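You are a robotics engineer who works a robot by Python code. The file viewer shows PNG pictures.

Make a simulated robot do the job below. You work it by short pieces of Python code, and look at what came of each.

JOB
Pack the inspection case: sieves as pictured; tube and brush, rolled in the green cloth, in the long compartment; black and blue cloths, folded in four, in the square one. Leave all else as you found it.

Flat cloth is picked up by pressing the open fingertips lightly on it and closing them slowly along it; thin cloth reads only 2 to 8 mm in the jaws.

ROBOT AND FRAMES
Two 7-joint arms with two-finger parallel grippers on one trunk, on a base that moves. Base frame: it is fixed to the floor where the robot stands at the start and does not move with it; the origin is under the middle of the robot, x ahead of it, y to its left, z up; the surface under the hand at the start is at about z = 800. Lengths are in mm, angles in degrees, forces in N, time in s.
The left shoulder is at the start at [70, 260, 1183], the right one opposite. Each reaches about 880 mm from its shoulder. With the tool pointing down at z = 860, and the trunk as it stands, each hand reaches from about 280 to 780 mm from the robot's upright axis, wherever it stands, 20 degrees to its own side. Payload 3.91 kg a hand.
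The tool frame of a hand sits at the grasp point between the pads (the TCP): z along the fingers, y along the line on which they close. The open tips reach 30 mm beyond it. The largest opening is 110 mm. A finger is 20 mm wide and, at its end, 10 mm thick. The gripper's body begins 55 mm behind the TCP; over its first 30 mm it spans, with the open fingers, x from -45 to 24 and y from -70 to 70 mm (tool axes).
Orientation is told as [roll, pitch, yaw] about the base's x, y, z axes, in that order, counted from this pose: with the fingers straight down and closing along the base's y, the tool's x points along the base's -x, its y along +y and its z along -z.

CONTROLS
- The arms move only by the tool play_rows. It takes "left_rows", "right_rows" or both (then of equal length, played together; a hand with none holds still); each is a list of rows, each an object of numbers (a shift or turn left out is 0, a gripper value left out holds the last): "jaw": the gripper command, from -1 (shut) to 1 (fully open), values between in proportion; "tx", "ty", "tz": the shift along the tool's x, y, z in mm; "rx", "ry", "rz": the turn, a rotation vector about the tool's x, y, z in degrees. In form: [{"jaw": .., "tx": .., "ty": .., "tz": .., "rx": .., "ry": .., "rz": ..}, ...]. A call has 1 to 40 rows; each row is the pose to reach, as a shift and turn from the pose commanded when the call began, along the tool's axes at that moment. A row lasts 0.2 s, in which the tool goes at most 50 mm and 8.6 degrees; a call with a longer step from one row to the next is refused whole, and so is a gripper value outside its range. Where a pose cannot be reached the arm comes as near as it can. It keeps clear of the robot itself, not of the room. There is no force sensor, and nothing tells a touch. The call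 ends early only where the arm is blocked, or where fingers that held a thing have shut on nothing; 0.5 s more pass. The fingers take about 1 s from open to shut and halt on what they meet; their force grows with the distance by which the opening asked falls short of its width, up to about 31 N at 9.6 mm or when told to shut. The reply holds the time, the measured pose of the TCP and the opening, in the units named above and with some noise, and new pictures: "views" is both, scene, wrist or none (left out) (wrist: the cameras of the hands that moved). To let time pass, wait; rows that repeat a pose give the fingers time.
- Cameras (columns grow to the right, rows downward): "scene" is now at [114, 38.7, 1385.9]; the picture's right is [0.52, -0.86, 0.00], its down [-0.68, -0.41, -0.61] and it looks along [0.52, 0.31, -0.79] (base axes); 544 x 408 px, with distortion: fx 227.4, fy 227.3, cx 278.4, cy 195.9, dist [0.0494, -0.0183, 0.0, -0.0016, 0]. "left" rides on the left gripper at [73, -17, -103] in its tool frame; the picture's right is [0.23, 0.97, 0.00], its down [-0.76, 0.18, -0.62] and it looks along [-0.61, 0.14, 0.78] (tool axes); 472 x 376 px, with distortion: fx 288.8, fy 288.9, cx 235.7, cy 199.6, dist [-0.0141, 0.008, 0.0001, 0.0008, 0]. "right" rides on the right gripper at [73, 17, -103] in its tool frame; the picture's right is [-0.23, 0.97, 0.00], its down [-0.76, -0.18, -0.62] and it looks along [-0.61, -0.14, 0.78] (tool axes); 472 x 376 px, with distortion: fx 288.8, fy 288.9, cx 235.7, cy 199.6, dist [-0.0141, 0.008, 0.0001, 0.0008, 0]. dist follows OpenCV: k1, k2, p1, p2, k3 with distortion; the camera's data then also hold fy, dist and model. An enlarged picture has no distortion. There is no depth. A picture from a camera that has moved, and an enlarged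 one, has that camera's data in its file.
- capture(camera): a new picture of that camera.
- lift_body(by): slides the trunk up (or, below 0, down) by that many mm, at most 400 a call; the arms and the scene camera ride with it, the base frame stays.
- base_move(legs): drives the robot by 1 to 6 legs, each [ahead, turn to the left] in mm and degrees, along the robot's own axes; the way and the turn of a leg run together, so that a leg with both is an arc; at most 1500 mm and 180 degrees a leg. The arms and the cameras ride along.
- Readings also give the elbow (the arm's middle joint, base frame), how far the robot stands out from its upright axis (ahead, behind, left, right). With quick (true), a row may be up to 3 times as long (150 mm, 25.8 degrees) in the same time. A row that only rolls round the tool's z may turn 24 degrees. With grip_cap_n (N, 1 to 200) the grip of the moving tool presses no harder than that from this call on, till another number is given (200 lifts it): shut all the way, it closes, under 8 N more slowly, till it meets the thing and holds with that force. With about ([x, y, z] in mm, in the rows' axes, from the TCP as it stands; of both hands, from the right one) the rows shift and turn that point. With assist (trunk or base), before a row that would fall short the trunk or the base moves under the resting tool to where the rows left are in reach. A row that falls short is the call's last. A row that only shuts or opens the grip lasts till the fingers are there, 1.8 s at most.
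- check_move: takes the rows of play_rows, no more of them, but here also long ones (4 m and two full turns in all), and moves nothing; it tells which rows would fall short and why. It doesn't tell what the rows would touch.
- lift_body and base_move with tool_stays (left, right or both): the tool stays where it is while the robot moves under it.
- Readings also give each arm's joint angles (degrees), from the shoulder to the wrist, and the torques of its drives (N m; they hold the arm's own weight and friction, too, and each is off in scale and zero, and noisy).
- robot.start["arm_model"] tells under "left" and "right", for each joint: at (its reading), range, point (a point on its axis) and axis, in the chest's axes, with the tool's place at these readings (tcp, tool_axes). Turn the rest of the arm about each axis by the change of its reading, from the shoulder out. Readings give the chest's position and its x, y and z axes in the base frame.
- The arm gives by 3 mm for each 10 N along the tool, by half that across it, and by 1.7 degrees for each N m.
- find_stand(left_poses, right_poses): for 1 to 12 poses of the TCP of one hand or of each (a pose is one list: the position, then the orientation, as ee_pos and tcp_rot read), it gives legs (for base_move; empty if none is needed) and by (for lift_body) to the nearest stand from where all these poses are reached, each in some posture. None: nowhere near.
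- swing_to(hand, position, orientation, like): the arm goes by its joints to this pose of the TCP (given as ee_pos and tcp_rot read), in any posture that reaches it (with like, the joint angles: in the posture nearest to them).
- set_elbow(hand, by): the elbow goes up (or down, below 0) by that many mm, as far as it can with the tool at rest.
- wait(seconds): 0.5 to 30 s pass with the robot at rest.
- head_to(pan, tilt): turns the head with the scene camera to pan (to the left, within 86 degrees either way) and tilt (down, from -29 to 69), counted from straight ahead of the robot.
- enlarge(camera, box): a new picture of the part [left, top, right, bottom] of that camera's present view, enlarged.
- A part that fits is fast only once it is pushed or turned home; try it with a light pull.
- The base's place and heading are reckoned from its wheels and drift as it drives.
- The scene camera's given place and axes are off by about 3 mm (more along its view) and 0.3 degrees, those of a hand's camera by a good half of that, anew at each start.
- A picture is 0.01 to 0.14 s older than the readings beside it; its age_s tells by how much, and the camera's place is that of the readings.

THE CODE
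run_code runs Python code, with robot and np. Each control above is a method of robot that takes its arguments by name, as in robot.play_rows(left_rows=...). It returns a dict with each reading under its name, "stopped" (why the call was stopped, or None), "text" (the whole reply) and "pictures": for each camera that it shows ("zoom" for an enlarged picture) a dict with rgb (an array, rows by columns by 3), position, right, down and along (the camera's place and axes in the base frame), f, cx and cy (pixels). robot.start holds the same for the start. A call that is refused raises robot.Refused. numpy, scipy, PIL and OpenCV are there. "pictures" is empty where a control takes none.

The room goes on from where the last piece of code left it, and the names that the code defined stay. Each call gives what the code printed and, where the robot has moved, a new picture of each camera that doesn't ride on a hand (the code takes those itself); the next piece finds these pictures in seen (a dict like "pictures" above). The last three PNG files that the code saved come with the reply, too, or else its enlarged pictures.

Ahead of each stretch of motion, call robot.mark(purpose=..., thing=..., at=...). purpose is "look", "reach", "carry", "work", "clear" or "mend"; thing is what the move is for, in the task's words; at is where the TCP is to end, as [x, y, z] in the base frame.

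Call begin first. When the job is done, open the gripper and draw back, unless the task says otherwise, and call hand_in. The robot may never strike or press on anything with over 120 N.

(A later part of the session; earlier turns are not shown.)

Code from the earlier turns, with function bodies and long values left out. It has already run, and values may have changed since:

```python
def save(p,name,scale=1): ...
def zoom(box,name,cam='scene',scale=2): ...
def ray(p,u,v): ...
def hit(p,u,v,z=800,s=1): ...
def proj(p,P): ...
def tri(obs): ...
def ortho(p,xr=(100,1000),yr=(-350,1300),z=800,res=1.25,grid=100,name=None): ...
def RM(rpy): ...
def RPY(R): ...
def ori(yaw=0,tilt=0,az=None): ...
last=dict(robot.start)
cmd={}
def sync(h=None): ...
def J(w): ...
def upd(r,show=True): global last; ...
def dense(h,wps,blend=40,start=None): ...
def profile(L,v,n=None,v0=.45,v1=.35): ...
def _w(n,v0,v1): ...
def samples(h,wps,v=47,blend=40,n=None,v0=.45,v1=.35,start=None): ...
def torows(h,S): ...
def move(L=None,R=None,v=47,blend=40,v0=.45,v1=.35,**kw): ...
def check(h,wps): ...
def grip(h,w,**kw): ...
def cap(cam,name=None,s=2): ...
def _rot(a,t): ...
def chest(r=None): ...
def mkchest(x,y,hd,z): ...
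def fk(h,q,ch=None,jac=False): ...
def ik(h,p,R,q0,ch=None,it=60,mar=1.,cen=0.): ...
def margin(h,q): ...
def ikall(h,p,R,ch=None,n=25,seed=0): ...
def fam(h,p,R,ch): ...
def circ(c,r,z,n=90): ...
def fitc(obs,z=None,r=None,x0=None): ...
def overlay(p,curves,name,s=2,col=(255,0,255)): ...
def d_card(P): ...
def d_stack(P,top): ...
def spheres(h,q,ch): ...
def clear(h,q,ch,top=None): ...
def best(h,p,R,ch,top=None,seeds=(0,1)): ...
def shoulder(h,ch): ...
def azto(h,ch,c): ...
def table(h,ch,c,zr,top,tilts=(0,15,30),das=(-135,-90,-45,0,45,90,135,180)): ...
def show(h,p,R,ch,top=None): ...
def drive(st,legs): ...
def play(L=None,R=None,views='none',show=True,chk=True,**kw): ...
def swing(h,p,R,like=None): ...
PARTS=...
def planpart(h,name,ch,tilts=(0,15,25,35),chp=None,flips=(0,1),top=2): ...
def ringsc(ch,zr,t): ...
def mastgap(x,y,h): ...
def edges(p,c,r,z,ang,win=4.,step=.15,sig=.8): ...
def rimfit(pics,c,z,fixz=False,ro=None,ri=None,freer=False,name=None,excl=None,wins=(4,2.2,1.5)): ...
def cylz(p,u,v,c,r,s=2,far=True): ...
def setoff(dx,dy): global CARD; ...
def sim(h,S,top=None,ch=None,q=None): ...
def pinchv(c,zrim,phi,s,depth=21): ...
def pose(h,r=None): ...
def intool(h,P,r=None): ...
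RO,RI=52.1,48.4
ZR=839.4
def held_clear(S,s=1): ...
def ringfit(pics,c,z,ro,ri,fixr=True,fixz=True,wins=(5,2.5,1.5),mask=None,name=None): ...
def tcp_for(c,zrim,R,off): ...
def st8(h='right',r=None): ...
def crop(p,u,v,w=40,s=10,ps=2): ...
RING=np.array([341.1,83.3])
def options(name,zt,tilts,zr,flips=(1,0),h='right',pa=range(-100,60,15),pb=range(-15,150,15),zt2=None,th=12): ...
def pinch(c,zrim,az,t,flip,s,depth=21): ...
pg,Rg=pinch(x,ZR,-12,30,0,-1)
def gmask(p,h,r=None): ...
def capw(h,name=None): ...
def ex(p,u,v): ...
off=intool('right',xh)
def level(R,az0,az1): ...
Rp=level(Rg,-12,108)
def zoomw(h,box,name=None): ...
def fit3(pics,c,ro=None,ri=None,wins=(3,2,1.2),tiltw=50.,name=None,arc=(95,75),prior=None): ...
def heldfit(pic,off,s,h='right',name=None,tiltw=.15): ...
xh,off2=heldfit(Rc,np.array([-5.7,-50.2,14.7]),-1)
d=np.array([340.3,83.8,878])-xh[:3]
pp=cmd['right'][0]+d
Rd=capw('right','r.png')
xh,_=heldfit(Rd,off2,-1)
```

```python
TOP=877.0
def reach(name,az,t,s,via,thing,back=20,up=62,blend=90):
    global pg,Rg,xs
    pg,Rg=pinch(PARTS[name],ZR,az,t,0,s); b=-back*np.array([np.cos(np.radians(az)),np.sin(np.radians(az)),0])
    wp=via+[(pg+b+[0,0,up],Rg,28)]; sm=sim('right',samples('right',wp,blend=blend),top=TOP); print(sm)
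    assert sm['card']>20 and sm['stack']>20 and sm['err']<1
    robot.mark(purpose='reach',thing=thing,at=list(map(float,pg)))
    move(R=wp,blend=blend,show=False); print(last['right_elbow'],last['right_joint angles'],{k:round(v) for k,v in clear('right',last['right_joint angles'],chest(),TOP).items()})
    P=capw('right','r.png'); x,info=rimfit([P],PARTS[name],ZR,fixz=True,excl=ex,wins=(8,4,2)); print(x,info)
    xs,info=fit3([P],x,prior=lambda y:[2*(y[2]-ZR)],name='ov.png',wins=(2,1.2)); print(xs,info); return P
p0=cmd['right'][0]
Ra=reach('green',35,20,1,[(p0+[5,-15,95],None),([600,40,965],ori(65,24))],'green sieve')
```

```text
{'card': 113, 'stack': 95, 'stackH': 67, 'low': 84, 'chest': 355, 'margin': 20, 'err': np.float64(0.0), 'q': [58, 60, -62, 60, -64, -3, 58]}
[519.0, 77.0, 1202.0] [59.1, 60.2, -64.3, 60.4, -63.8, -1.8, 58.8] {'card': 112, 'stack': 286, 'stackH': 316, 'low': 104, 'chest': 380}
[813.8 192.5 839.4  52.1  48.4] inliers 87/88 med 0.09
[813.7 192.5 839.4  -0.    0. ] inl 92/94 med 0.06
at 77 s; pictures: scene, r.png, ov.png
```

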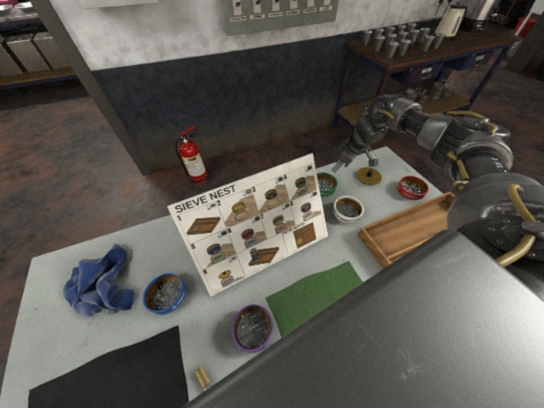

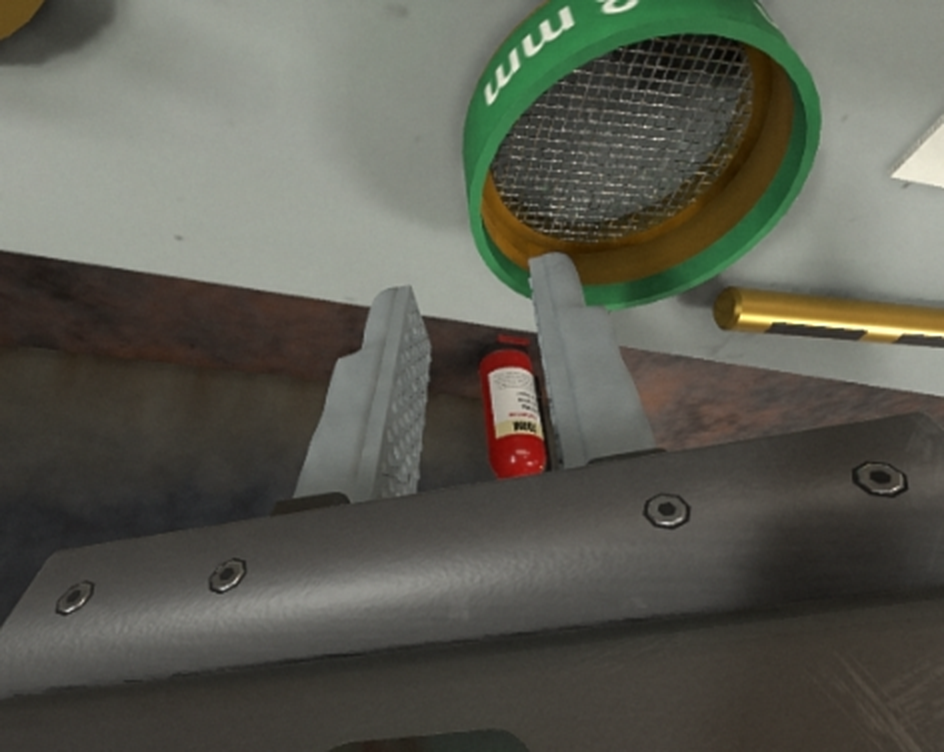

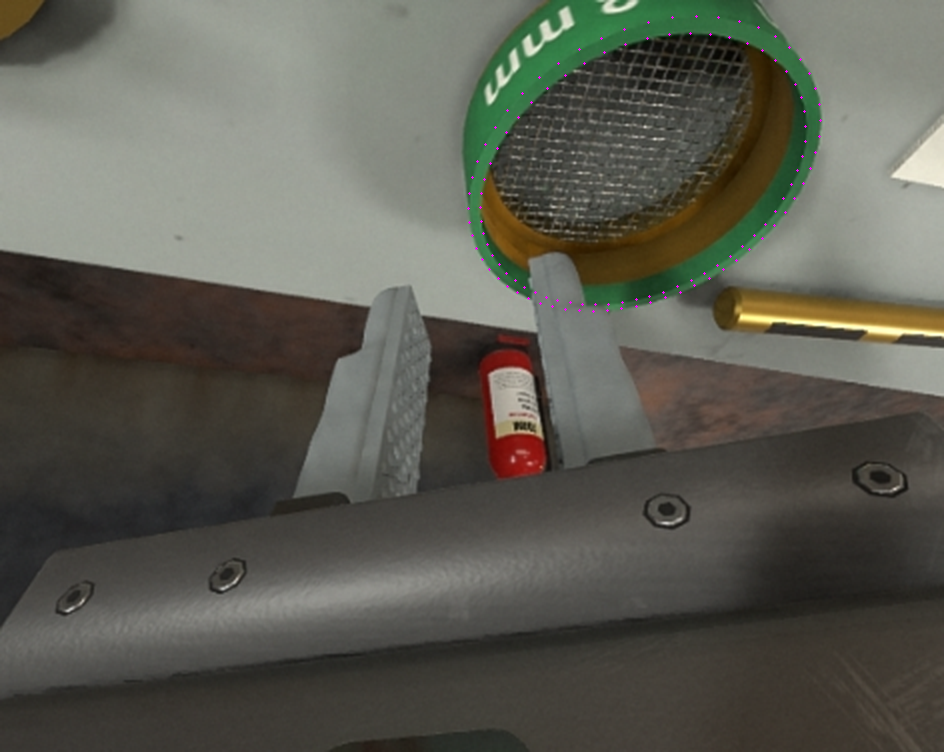

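```python
Rtube1=Ra
def take(az,t,s):
    global pg,Rg,off
    pg,Rg=pinch(xs,ZR,az,t,0,s); b=-5*np.array([np.cos(np.radians(az)),np.sin(np.radians(az)),0])
    move(R=[(pg+b+[0,0,25],Rg),(pg,Rg)],v=30,show=False)
    grip('right',0,show=False); st8(); assert 2.5<last['right_width']<6
    P=capw('right'); p,R=pose('right')
    x,info=fit3([P],xs,prior=lambda y:[1.0*((y[:3]-p)@R[:,1]-s*50.2),2*(y[2]-ZR)]); off=intool('right',x); print('gripped',x,info,off)
def carry(az0,az1,s,via,thing,blend=90,up=48):
    global pp,Rp,xh,xb
    Rp=level(Rg,az0,az1); pp=tcp_for(RING,TOP+29.7,Rp,off)
    wp=via+[(pp+[8,0,up+30],Rp),(pp+[0,0,up],Rp)]; S=samples('right',wp,blend=blend); sm=sim('right',S,top=TOP); hc=held_clear(S,s)
    hs=min(np.hypot(max(np.linalg.norm((p+R@off)[:2]-RING)-104,0),max((p+R@off)[2]-40-TOP,0)) for p,R,_ in S)
    print(sm,'held-card',hc,'held-stack',round(hs)); assert sm['card']>20 and sm['stack']>20 and sm['err']<1 and hc>20 and hs>20
    robot.mark(purpose='carry',thing=thing,at=list(map(float,pp)))
    move(R=wp,blend=blend,show=False); print(last['right_elbow'],last['right_joint angles'])
    P=capw('right','r.png'); xh,o2=heldfit(P,off,s,name='ov.png')
    xb,info=fit3([P],[*RING,TOP],prior=lambda y:[.3*(y[2]-TOP)],name='ov2.png',arc=(100,90)); print('below',xb,info); return P
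take(35,20,1)
Rc=carry(35,80,1,[(pg+[-10,-20,85],None),([600,70,985],level(Rg,35,60))],'green sieve')
```

```text
cmd [836.9 147.5 848.3] meas-cmd [0.4 1.  0.1] rot err [-0.2  0.2  0.3] w 4.1 tq [19.76, 7.47, 4.17, -1.31, 0.36, 0.17, -0.02]
gripped [812.9 194.3 839.6   0.    0. ] inl 54/55 med 0.07 [-3.2 51.5 10.4]
{'card': 106, 'stack': 157, 'stackH': 131, 'low': 62, 'chest': 332, 'margin': 17, 'err': np.float64(0.1), 'q': [39, 118, -97, 121, -27, 14, 20]} held-card 77 held-stack 38
[235.0, -9.0, 1409.0] [42.6, 118.2, -97.8, 121.1, -29.0, 14.0, 19.5]
held [342.3  82.1 955.5  -0.3  -0.8] inl 48/50 med 0.09 [-2.7 50.3  8.8]
below [339.7  82.1 878.6  -0.    0. ] inl 47/63 med 0.15
at 82 s; pictures: scene, r.png, ov.png, ov2.png
```

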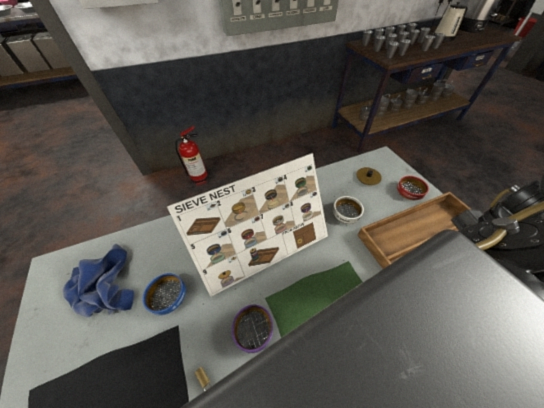

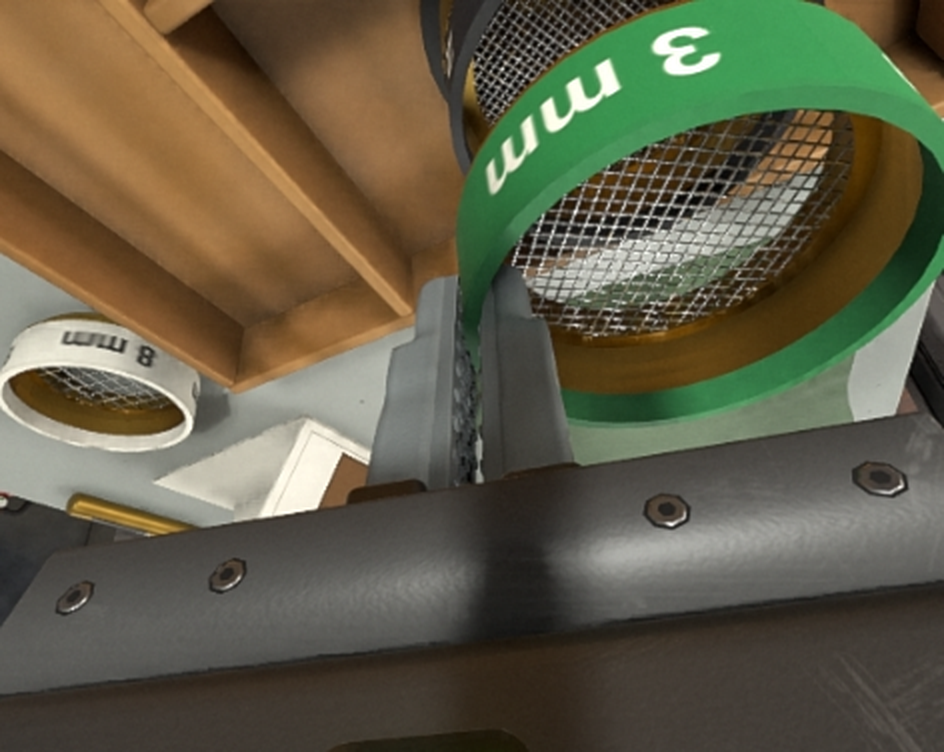

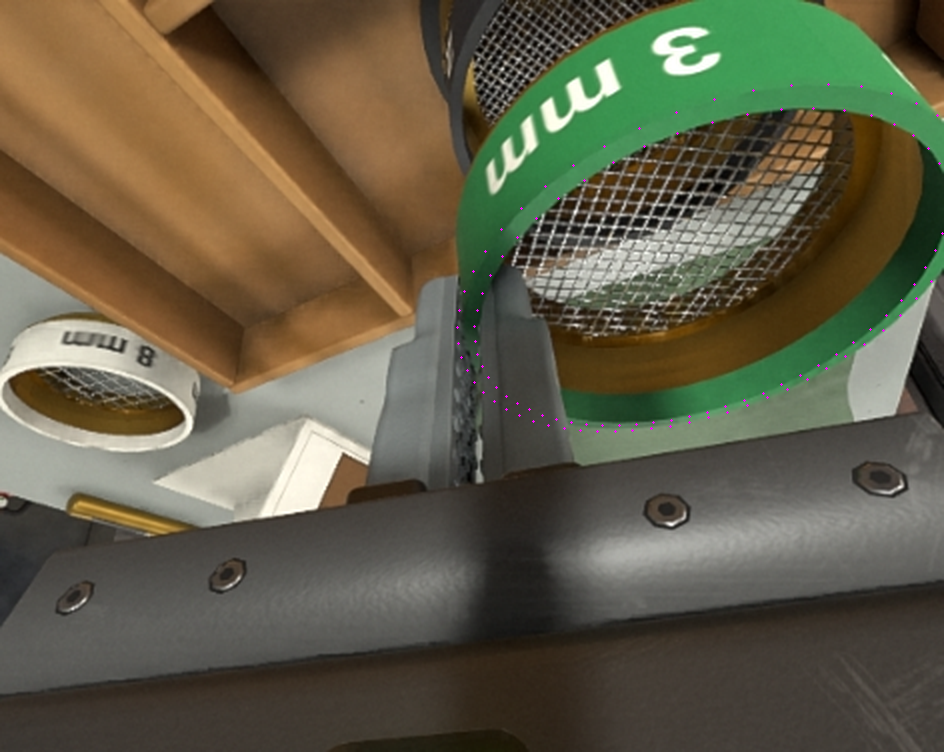

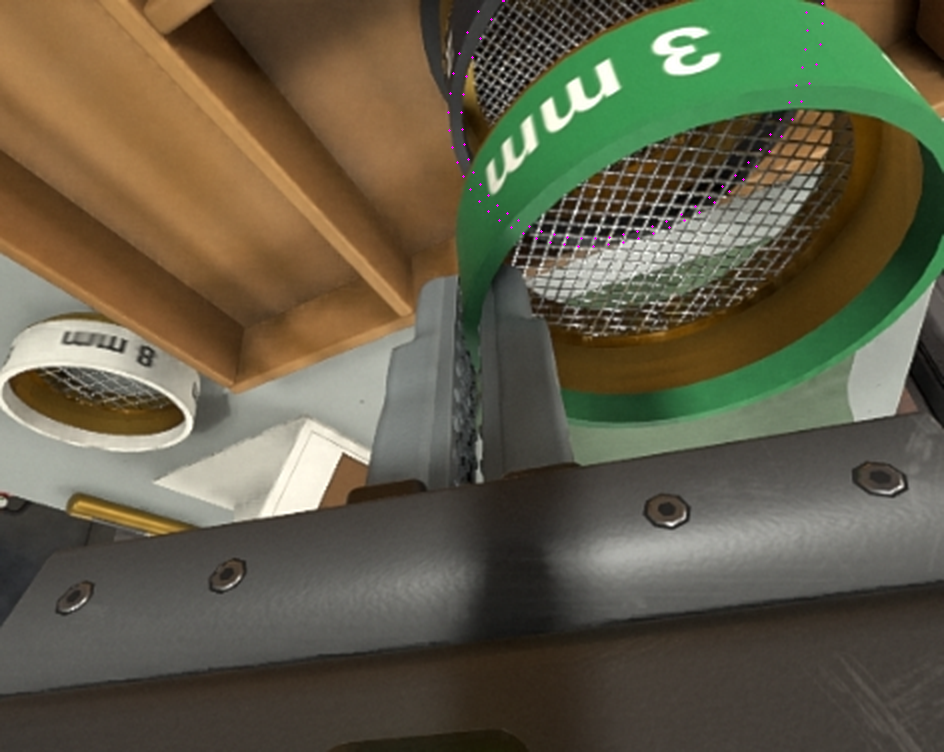

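```python
RING=np.array([341.0,83.5])
def seat(thing,s,o=None,press=3):
    global pp
    o=np.array(off if o is None else o); o[1]=s*50.3
    p,R=pose('right'); e=p-cmd['right'][0]; pp=tcp_for(RING,TOP+29.7,Rp,o)-[e[0],e[1],0]
    move(R=[(pp+[0,0,16],Rp),(pp+[0,0,-press],Rp)],v=14,v1=.25,show=False); st8()
    p,R=pose('right'); print('rim by kinematics',p+R@o)
    P=capw('right','r.png'); return P
Rd=seat('green sieve',1)
```

```text
cmd [389.2  68.2 912.3] meas-cmd [1.1 0.5 5.9] rot err [-0.1 -0.3  0.2] w 4.1 tq [-3.86, 8.08, -0.72, -1.33, -0.81, -0.29, -0.08]
rim by kinematics [341.9  83.7 909.3]
at 83 s; pictures: scene, r.png
```

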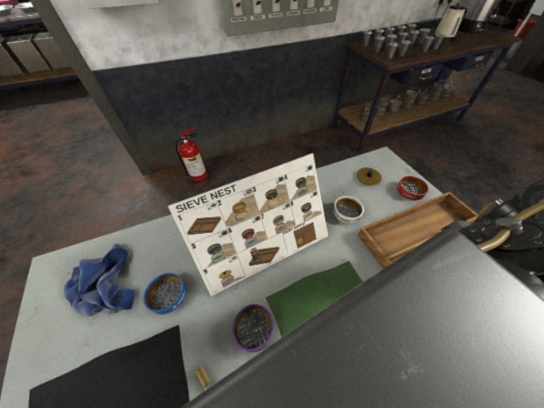

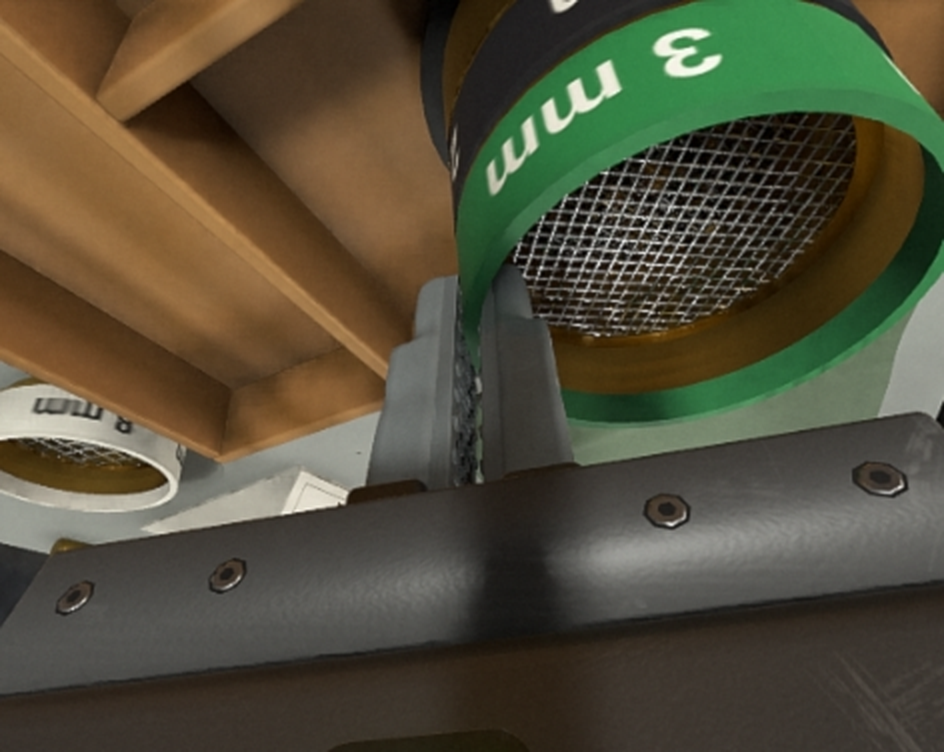

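```python
def release(thing,up=70):
    global TOP
    p,R=pose('right'); c=cmd['right'][0].copy(); c[2]=p[2]-.5
    robot.mark(purpose='clear',thing=thing,at=list(map(float,c+[0,0,up])))
    play(R=[(c,cmd['right'][1],J(26))]*3,show=False); print('w',last['right_width']); TOP+=31
TOP=878.3; release('green sieve',120)
assert last['right_width']>15
upd(robot.lift_body(by=120)); sync()
P=capw('right','r.png'); print(fit3([P],[*RING,TOP],name='ov.png',arc=(100,90)))
PARTS['blue']=(585,808)
options('blue',1420,(15,20,25),TOP+31,flips=(0,),pa=range(0,135,15))
```

```text
w 25.9
t 86.6 stopped None
  left [407.6, 1026.5, 1140.9] [-0.3, -0.1, -49.8] w 109.9 elb [296.0, 1223.0, 1470.0] q [111.3, 65.4, -122.4, 143.8, -75.1, -4.9, 105.1]
  right [390.1, 68.5, 1036.9] [-0.3, -19.9, 80.3] w 25.9 elb [255.0, -19.0, 1495.0] q [44.9, 112.2, -106.0, 117.0, -23.9, 11.1, 17.9]
  chest [161.3, 595.6, 1419.3] base [158.8, 597.5, 10.5]
(array([340.6,  84.4, 909.9,  -0. ,  -0. ]), 'inl 74/74 med 0.07')
1420 t 15 f 0 s -1 pick [(105, 12)] place [(0, 6), (45, 7), (60, 11), (75, 15), (90, 19), (105, 22), (120, 26), (135, 28)]
1420 t 20 f 0 s -1 pick [(75, 14), (90, 15), (105, 16)] place [(0, 7), (15, 10), (60, 8), (75, 13), (90, 18), (105, 23), (120, 28), (135, 31)]
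1420 t 25 f 0 s -1 pick [(60, 14), (75, 17), (90, 16), (105, 14)] place [(0, 8), (15, 12), (30, 16), (60, 6), (75, 12), (90, 18), (105, 24), (120, 29), (135, 35)]
at 87 s; pictures: scene, r.png, ov.png
```

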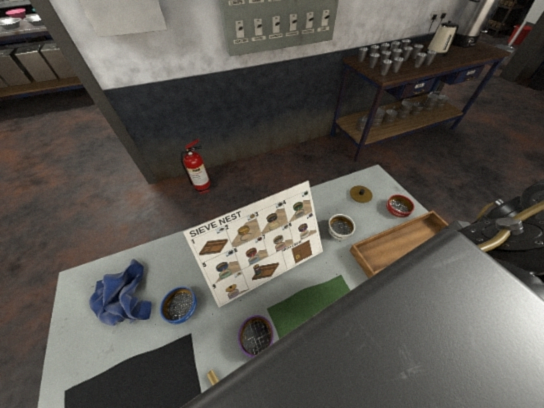

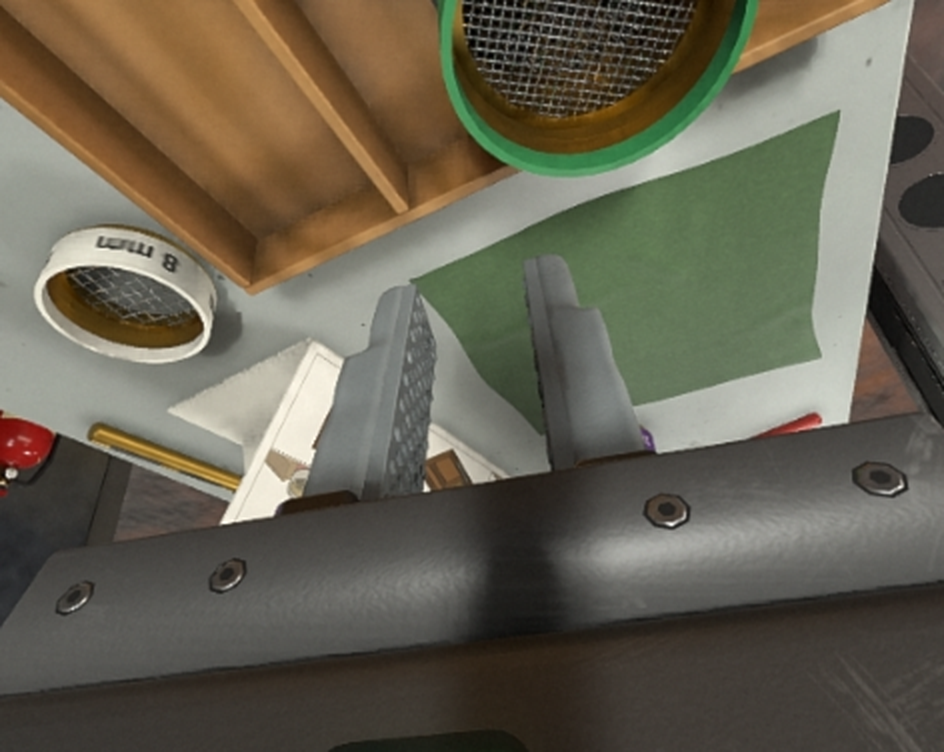

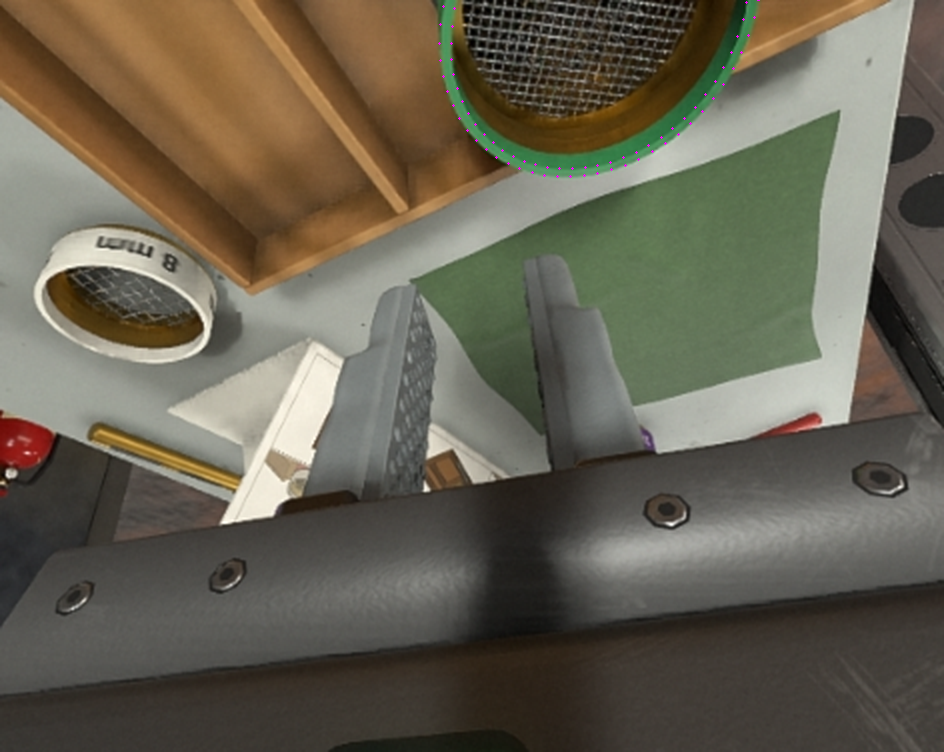

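```python
setoff(-4,6)
for az,t in ((75,25),(65,28),(85,22)):
    pg_,Rg_=pinch(PARTS['blue'],ZR,az,t,0,-1); b=-20*np.array([np.cos(np.radians(az)),np.sin(np.radians(az)),0])
    wp=[([470,330,985],ori(80,20)),([490,650,950],ori(az,t)),(pg_+b+[0,0,62],Rg_),(pg_,Rg_)]
    print(az,t,sim('right',samples('right',wp,blend=120),top=TOP),check('right',wp))
```

```text
75 25 {'card': 35, 'stack': 179, 'stackH': 144, 'low': 36, 'chest': 74, 'margin': 7, 'err': np.float64(0.0), 'q': [51, -8, -105, 66, -35, -31, 81]} every row is in reach
65 28 {'card': 41, 'stack': 179, 'stackH': 144, 'low': 30, 'chest': 70, 'margin': 7, 'err': np.float64(0.0), 'q': [49, -8, -106, 67, -30, -37, 88]} every row is in reach
85 22 {'card': 34, 'stack': 179, 'stackH': 145, 'low': 42, 'chest': 79, 'margin': 7, 'err': np.float64(0.0), 'q': [52, -8, -105, 64, -40, -26, 74]} every row is in reach
at 87 s; pictures: scene
```

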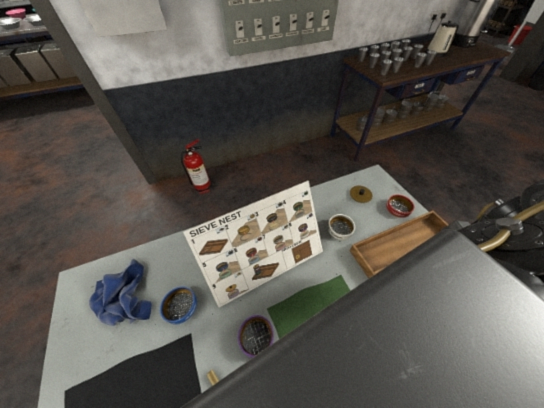

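```python
Ra=reach('blue',65,28,-1,[([480,330,975],ori(78,22)),([490,650,945],ori(65,28))],'blue sieve',blend=120)
```

```text
{'card': 52, 'stack': 174, 'stackH': 136, 'low': 92, 'chest': 76, 'margin': 10, 'err': np.float64(0.0), 'q': [53, -4, -101, 83, -42, -45, 99]}
[558.0, 457.0, 1188.0] [52.8, -3.3, -99.6, 82.5, -42.8, -44.8, 97.7] {'card': 51, 'stack': 405, 'stackH': 549, 'low': 93, 'chest': 153}
[586.4 812.6 839.4  52.1  48.4] inliers 78/86 med 0.08
[586.5 812.6 839.3   0.    0. ] inl 88/91 med 0.07
at 91 s; pictures: scene, r.png, ov.png
```

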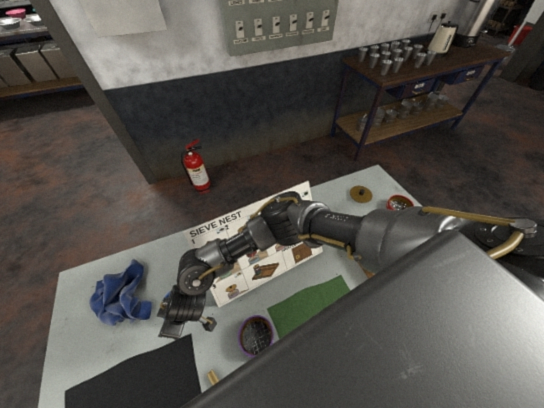

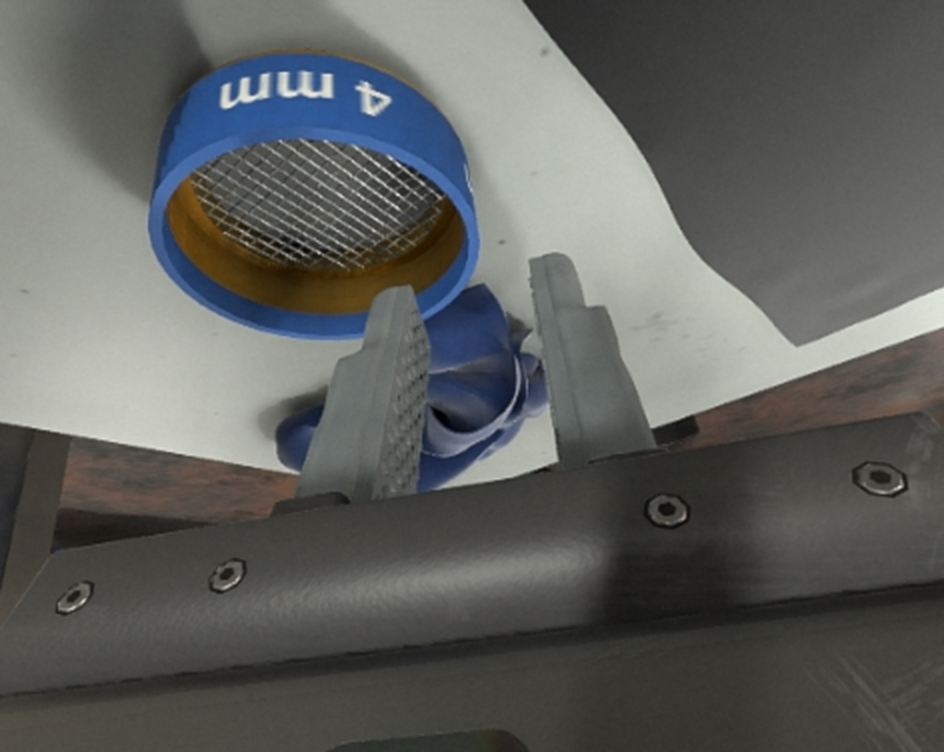

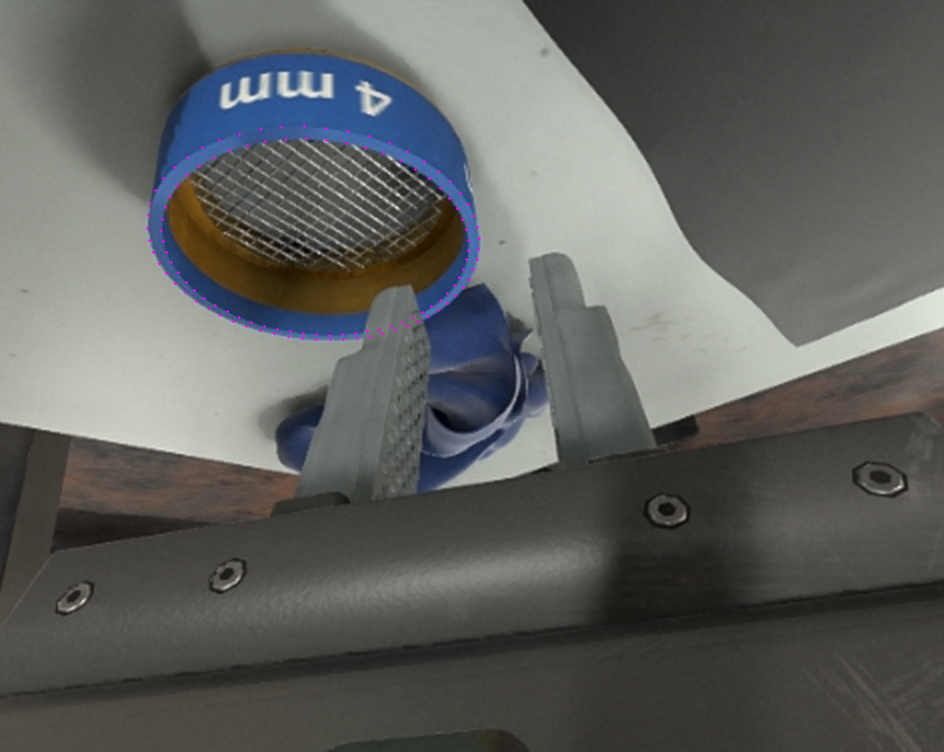

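```python
def take(az,t,s):
    global pg,Rg,off
    c=xs[:3]-1.2*cmd['right'][1][:,1]; pg,Rg=pinch(c,ZR,az,t,0,s); b=-5*np.array([np.cos(np.radians(az)),np.sin(np.radians(az)),0])
    move(R=[(pg+b+[0,0,25],Rg),(pg,Rg)],v=30,show=False)
    grip('right',0,show=False); st8(); assert 2.5<last['right_width']<6
    P=capw('right'); p,R=pose('right')
    x,info=fit3([P],xs,prior=lambda y:[1.0*((y[:3]-p)@R[:,1]-s*50.2-1.2),2*(y[2]-ZR)]); off=intool('right',x); print('gripped',x,info,off); off[1]=s*50.3
def carry(az0,az1,s,via,thing,blend=90,up=48):
    global pp,Rp,xh,xb
    Rp=level(Rg,az0,az1); pp=tcp_for(RING,TOP+31,Rp,off)
    wp=via+[(pp+[8,0,up+30],Rp),(pp+[0,0,up],Rp)]; S=samples('right',wp,blend=blend); sm=sim('right',S,top=TOP); hc=held_clear(S,s)
    hs=min(np.hypot(max(np.linalg.norm((p+R@off)[:2]-RING)-104,0),max((p+R@off)[2]-40-TOP,0)) for p,R,_ in S)
    print(sm,'held-card',hc,'held-stack',round(hs)); assert sm['card']>20 and sm['stack']>20 and sm['err']<1 and hc>20 and hs>20
    robot.mark(purpose='carry',thing=thing,at=list(map(float,pp)))
    move(R=wp,blend=blend,show=False); print(last['right_elbow'],last['right_joint angles'])
    P=capw('right','r.png'); p,R=pose('right'); c=p+R@(off+[0,1.2,0])
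    xh,info=fit3([P],c,prior=lambda y:[1.5*((y[:3]-p)@R[:,1]-s*50.2-1.2),.5*(y[2]-c[2])],tiltw=.15); print('held',xh,info,intool('right',xh))
    xb,info=fit3([P],[*RING,TOP],prior=lambda y:[.5*(y[2]-TOP)],arc=(100,90)); print('below',xb,info)
    overlay(P,[circ(xh,RO,xh[2],50),circ(xb,RO,xb[2],50)],'r.png'); return P
def seat(thing,s,o=None,press=2):
    global pp
    o=np.array(off if o is None else o); o[1]=s*50.3
    p,R=pose('right'); e=p-cmd['right'][0]; pp=tcp_for(RING,TOP+31,Rp,o)-[e[0],e[1],0]
    move(R=[(pp+[0,0,16],Rp),(pp+[0,0,-press],Rp)],v=14,v1=.25,show=False); st8()
    p,R=pose('right'); print('rim by kinematics',p+R@o,'expected',TOP+31)
    P=capw('right','r.png'); return P
RING=np.array([341.3,83.8])
take(65,28,-1)
Rc=carry(65,110,-1,[(pg+[-25,-10,85],None),([455,650,965],level(Rg,65,70)),([455,330,1010],level(Rg,65,90))],'blue sieve',blend=110)
```

```text
cmd [538.2 824.8 847.2] meas-cmd [ 0.2  0.4 -0.6] rot err [ 0.   0.  -0.1] w 4.1 tq [17.27, -8.0, 4.52, 1.07, 0.74, 0.11, -0.08]
gripped [585.5 812.7 839.    0.    0. ] inl 60/63 med 0.09 [ -4.1 -47.9  10.8]
{'card': 48, 'stack': 151, 'stackH': 126, 'low': 50, 'chest': 50, 'margin': 5, 'err': np.float64(0.1), 'q': [28, 104, -111, 107, -15, 22, -15]} held-card 10 held-stack 39
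Traceback (most recent call last):
  File "code64", line 30, in <module>
    Rc=carry(65,110,-1,[(pg+[-25,-10,85],None),([455,650,965],level(Rg,65,70)),([455,330,1010],level(Rg,65,90))],'blue sieve',blend=110)
  File "code64", line 14, in carry
    print(sm,'held-card',hc,'held-stack',round(hs)); assert sm['card']>20 and sm['stack']>20 and sm['err']<1 and hc>20 and hs>20
                                                            ^^^^^^^^^^^^^^^^^^^^^^^^^^^^^^^^^^^^^^^^^^^^^^^^^^^^^^^^^^^^^^^^^^^^
AssertionError
at 93 s; pictures: scene
```

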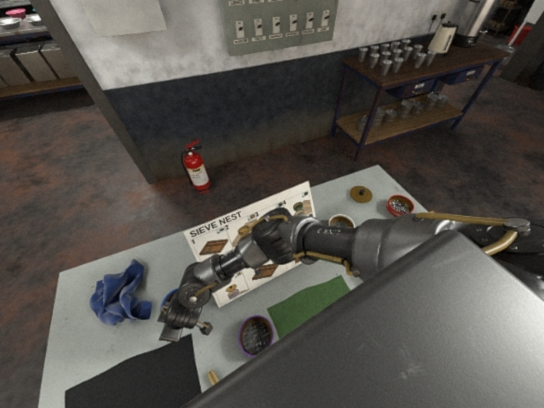

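```python
Rp=level(Rg,65,110); pp=tcp_for(RING,TOP+31,Rp,off)
for via in ([(pg+[-15,0,60],None),([480,790,960],None),([470,600,975],level(Rg,65,72)),([475,330,1000],level(Rg,65,90))],
            [(pg+[-15,0,60],None),([485,800,965],None),([485,600,980],level(Rg,65,80)),([490,330,1000],level(Rg,65,100))]):
    S=samples('right',via+[(pp+[8,0,78],Rp),(pp+[0,0,48],Rp)],blend=90); print(sim('right',S,top=TOP),held_clear(S,-1))
```

```text
{'card': 50, 'stack': 151, 'stackH': 126, 'low': 50, 'chest': 67, 'margin': 8, 'err': np.float64(0.1), 'q': [25, 104, -109, 107, -14, 22, -15]} 26
{'card': 50, 'stack': 151, 'stackH': 126, 'low': 49, 'chest': 90, 'margin': 11, 'err': np.float64(0.1), 'q': [34, 105, -114, 107, -18, 22, -16]} 24
at 93 s; pictures: none, as the robot has not moved
```

```python
Rc=carry(65,110,-1,[(pg+[-15,0,60],None),([470,790,975],None),([475,600,990],level(Rg,65,80)),([490,330,1005],level(Rg,65,100))],'blue sieve',blend=90)
```

```text
{'card': 50, 'stack': 151, 'stackH': 126, 'low': 50, 'chest': 83, 'margin': 9, 'err': np.float64(0.1), 'q': [27, 104, -110, 107, -14, 22, -15]} held-card 39 held-stack 39
[303.0, -23.0, 1473.0] [28.5, 104.4, -110.5, 107.8, -16.0, 22.2, -15.0]
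held [339.   84.2 988.   -0.5  -0.3] inl 57/66 med 0.10 [ -4.4 -49.   11.8]
below [340.   84.7 909.5  -0.    0. ] inl 78/87 med 0.07
at 98 s; pictures: scene, r.png
```

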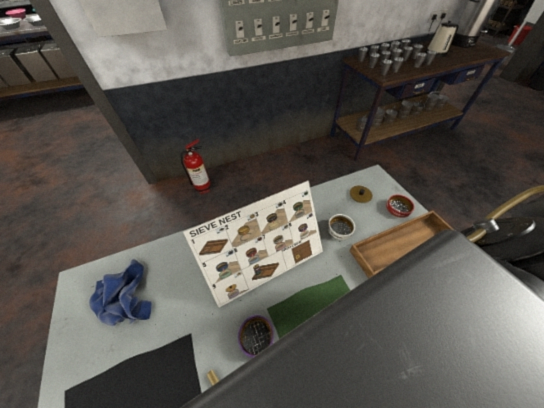

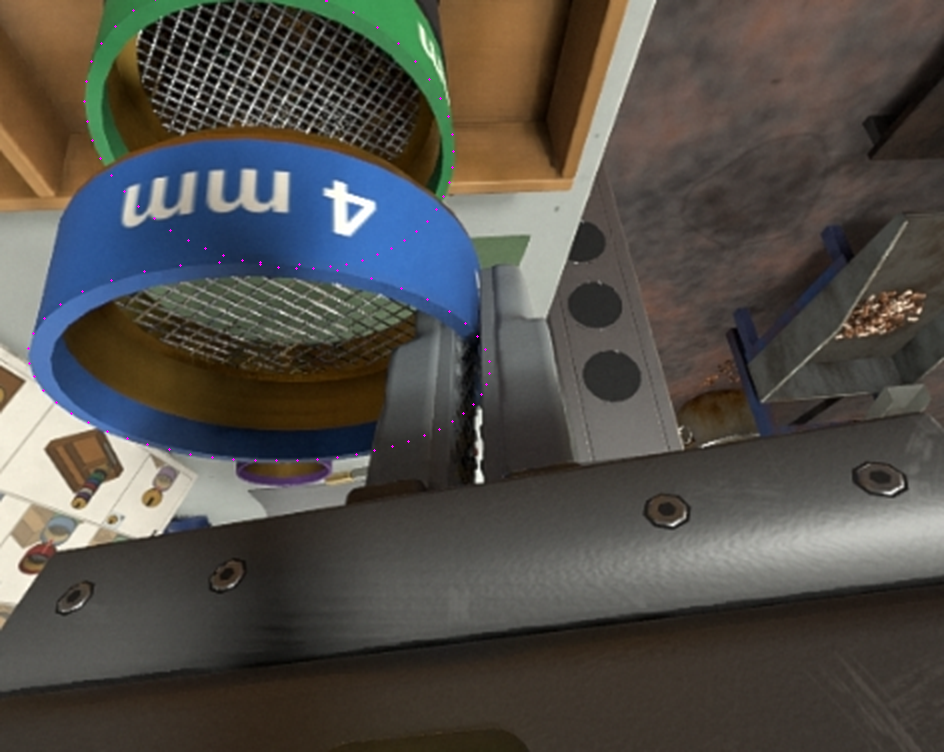

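```python
def seat(thing,s,press=2,d=None):
    global pp
    d=(xb-xh)[:2] if d is None else d; assert np.linalg.norm(d)<5
    pp=tcp_for(RING,TOP+31,Rp,off); pp[:2]=cmd['right'][0][:2]+d
    move(R=[(pp+[0,0,16],Rp),(pp+[0,0,-press],Rp)],v=14,v1=.25,show=False); st8()
    p,R=pose('right'); print('rim by kinematics',p+R@off,'expected',TOP+31)
    P=capw('right','r.png'); return P
Rd=seat('blue sieve',-1)
PARTS['red']=(683,-128)
options('red',1420,(20,28),TOP+62,flips=(0,),pa=range(-60,45,15),th=16)
```

```text
cmd [298.1  58.9 945.9] meas-cmd [-0.3  0.1  2. ] rot err [-0.1  0.2 -0.1] w 4.1 tq [-1.41, 15.26, -1.09, -2.6, -0.45, 0.37, -0.07]
rim by kinematics [342.1  84.3 940. ] expected 940.3
1420 t 20 f 0 s -1 pick [(-30, 31), (-15, 36), (0, 35), (15, 28)] place [(45, 12), (60, 16), (75, 20), (90, 22), (105, 25), (120, 27), (135, 28)]
1420 t 28 f 0 s -1 pick [(-30, 43), (-15, 44), (0, 39), (15, 29)] place [(60, 12), (75, 18), (90, 23), (105, 28), (120, 33), (135, 32)]
at 99 s; pictures: scene, r.png
```

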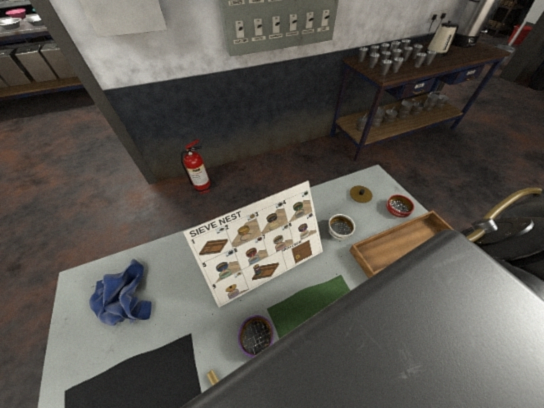

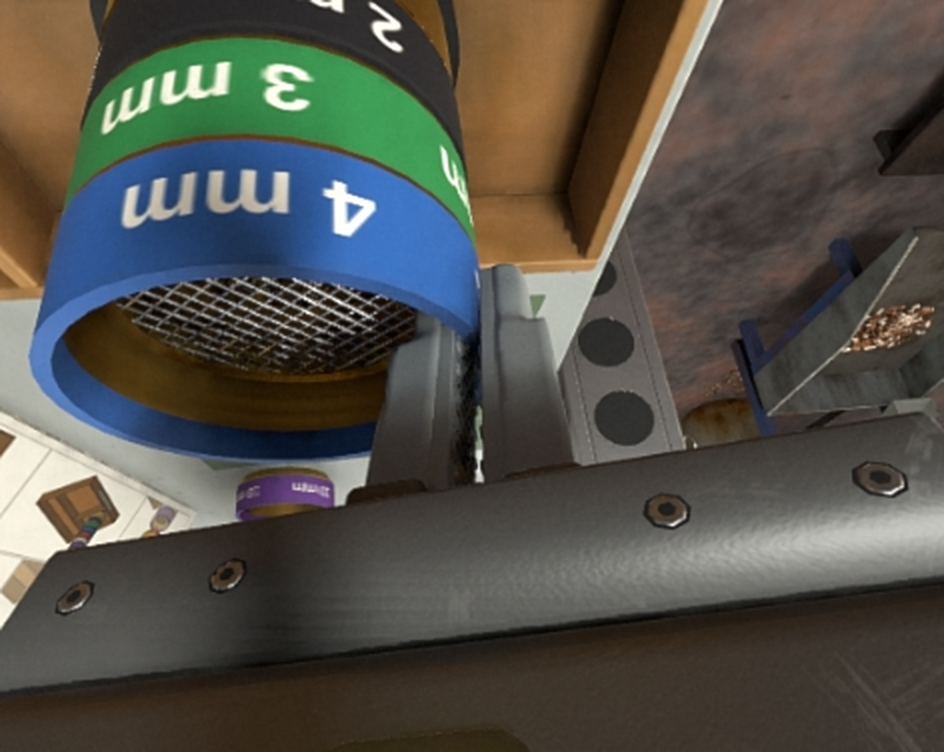

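```python
release('blue sieve'); assert last['right_width']>15
p0=cmd['right'][0]
Ra=reach('red',0,22,-1,[(p0+[2,-10,70],None),([470,-20,1010],ori(65,25))],'red sieve')
```

```text
w 26.3
{'card': 299, 'stack': 94, 'stackH': 67, 'low': 104, 'chest': 348, 'margin': 34, 'err': np.float64(0.0), 'q': [49, 76, -108, 61, -10, 13, 101]}
[422.0, 12.0, 1335.0] [49.4, 76.5, -109.2, 61.0, -9.7, 12.8, 101.3] {'card': 302, 'stack': 223, 'stackH': 168, 'low': 103, 'chest': 403}
[ 680.2 -128.5  839.4   52.1   48.4] inliers 85/85 med 0.08
[ 680.4 -128.6  839.2    0.     0. ] inl 90/92 med 0.06
at 104 s; pictures: scene, r.png, ov.png
```

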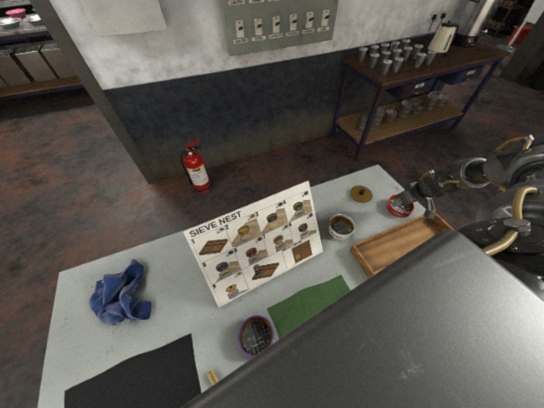

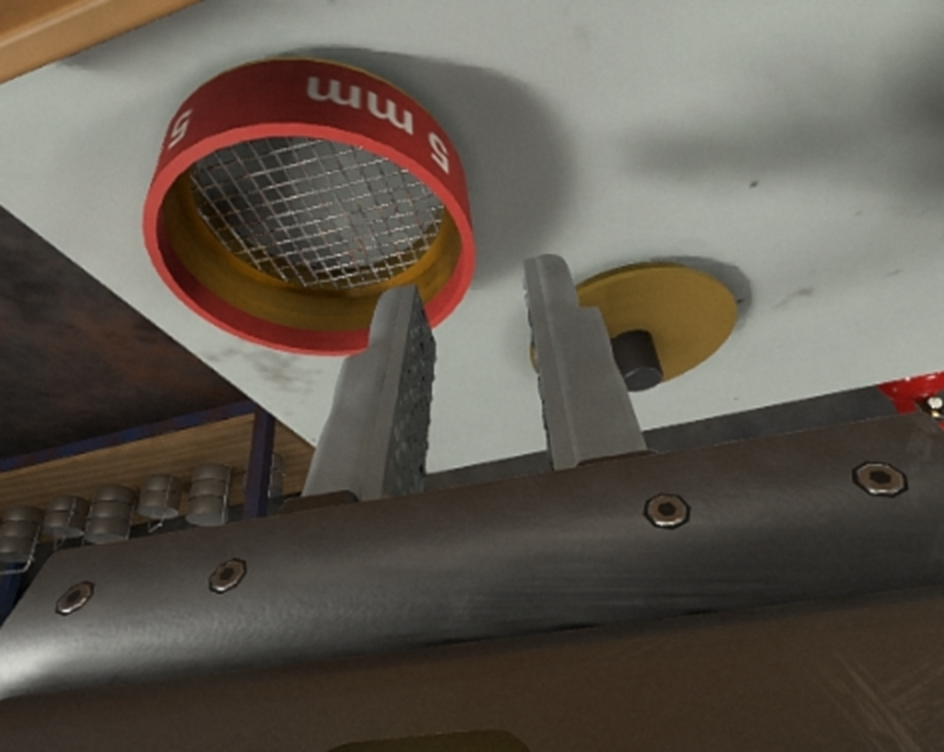

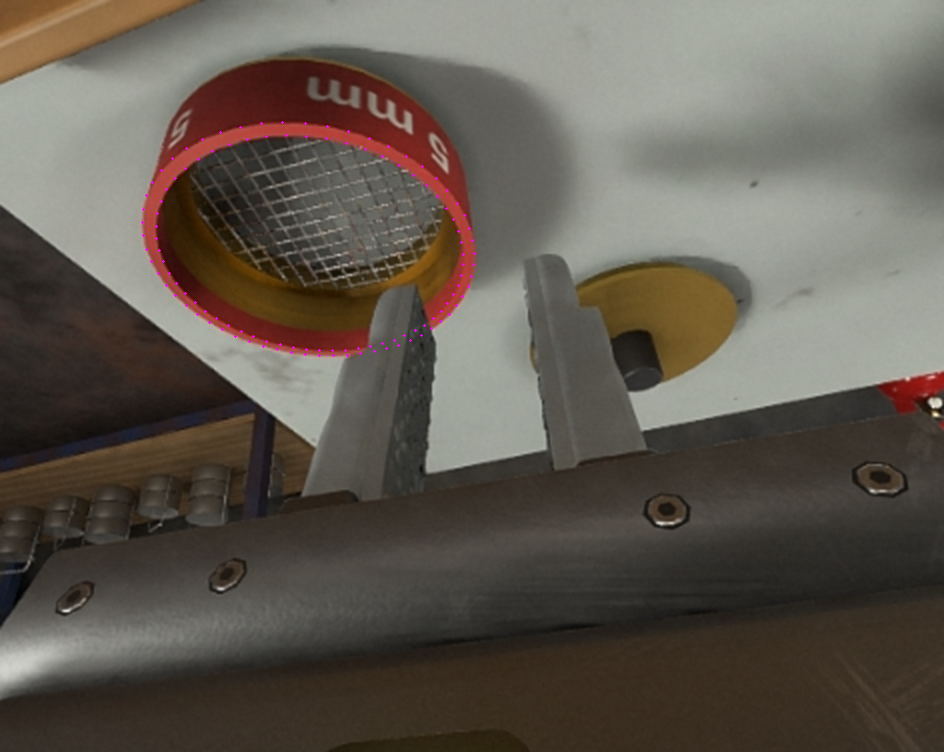

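```python
Rlid1=Ra
take(0,22,-1)
Rc=carry(0,95,-1,[(pg+[-5,0,95],None),([480,-10,1050],level(Rg,0,55))],'red sieve',blend=100)
```

```text
cmd [672.9 -79.7 848.1] meas-cmd [-1.4 -0.3 -0.8] rot err [0.  0.2 0. ] w 4.1 tq [10.63, 14.83, 0.77, -5.98, 0.58, -0.14, -0.09]
gripped [ 679.4 -127.6  839.    -0.    -0. ] inl 60/65 med 0.09 [ -4.3 -47.6  10.6]
{'card': 298, 'stack': 156, 'stackH': 131, 'low': 62, 'chest': 329, 'margin': 25, 'err': np.float64(0.1), 'q': [46, 115, -121, 118, -20, 13, -5]} held-card 313 held-stack 39
[236.0, -15.0, 1506.0] [44.1, 114.9, -120.1, 117.7, -18.3, 12.7, -4.6]
held [ 339.2   84.9 1018.8    0.2    0.5] inl 63/64 med 0.08 [ -5.6 -48.9  11.9]
below [339.9  84.1 940.5  -0.    0. ] inl 97/108 med 0.07
at 110 s; pictures: scene, r.png
```

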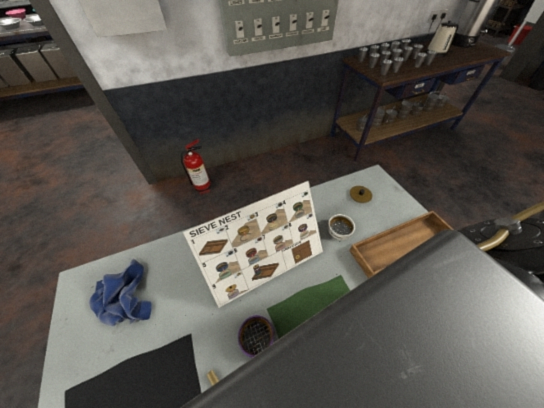

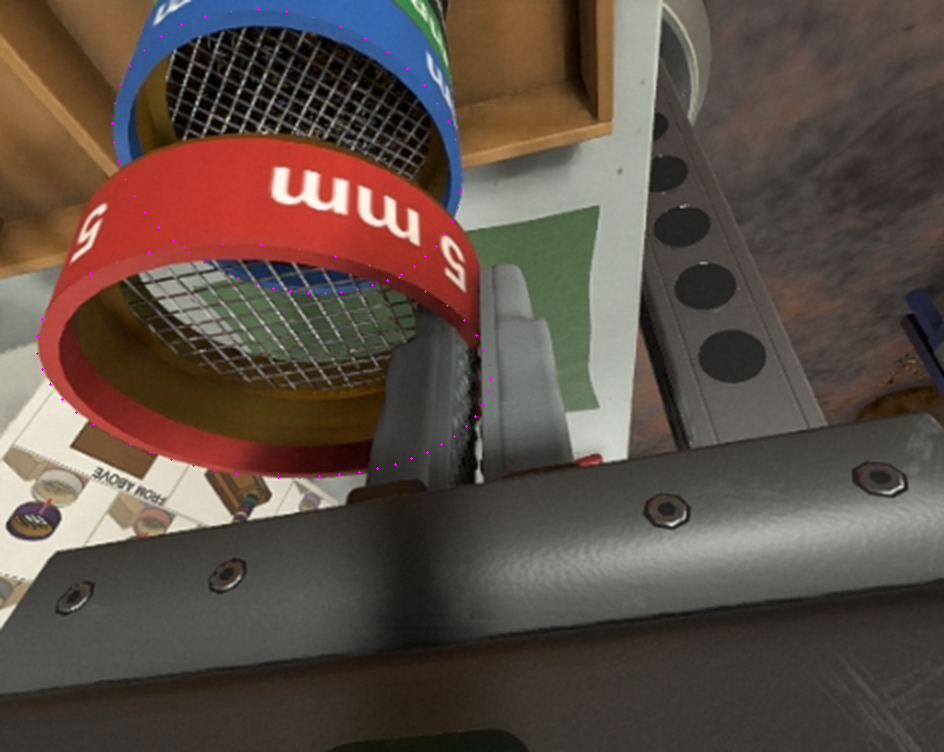

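```python
Rd=seat('red sieve',-1)
PARTS['white']=(671,168)
options('white',1420,(20,),TOP+62,flips=(0,),pa=range(0,120,15),th=16)
options('purple',1420,(20,),TOP+93,flips=(0,),pa=range(30,150,15),th=16)
```

```text
cmd [292.7  70.7 977.6] meas-cmd [-0.3  0.2  1.6] rot err [-0.2  0.1 -0.3] w 4.1 tq [-3.08, 10.98, -0.66, -1.37, -0.26, 0.32, -0.09]
rim by kinematics [341.9  83.  970.8] expected 971.3
1420 t 20 f 0 s 1 pick [(0, 49), (15, 49), (30, 49), (45, 49), (60, 49), (75, 43), (90, 37), (105, 31)] place [(15, 11), (30, 15), (45, 19), (60, 23), (75, 25), (90, 24), (105, 22), (120, 20), (135, 17)]
1420 t 20 f 0 s -1 pick [(30, 26), (45, 43), (60, 47), (75, 49), (90, 44), (105, 37)] place [(75, 14), (90, 19), (105, 22), (120, 24), (135, 25)]
1420 t 20 f 0 s 1 pick [(60, 22), (75, 25), (90, 28), (105, 30), (120, 29), (135, 27)] place [(0, 11), (15, 11), (30, 13), (45, 16), (60, 19), (75, 22), (90, 21), (105, 20), (120, 17), (135, 14)]
at 111 s; pictures: scene, r.png
```

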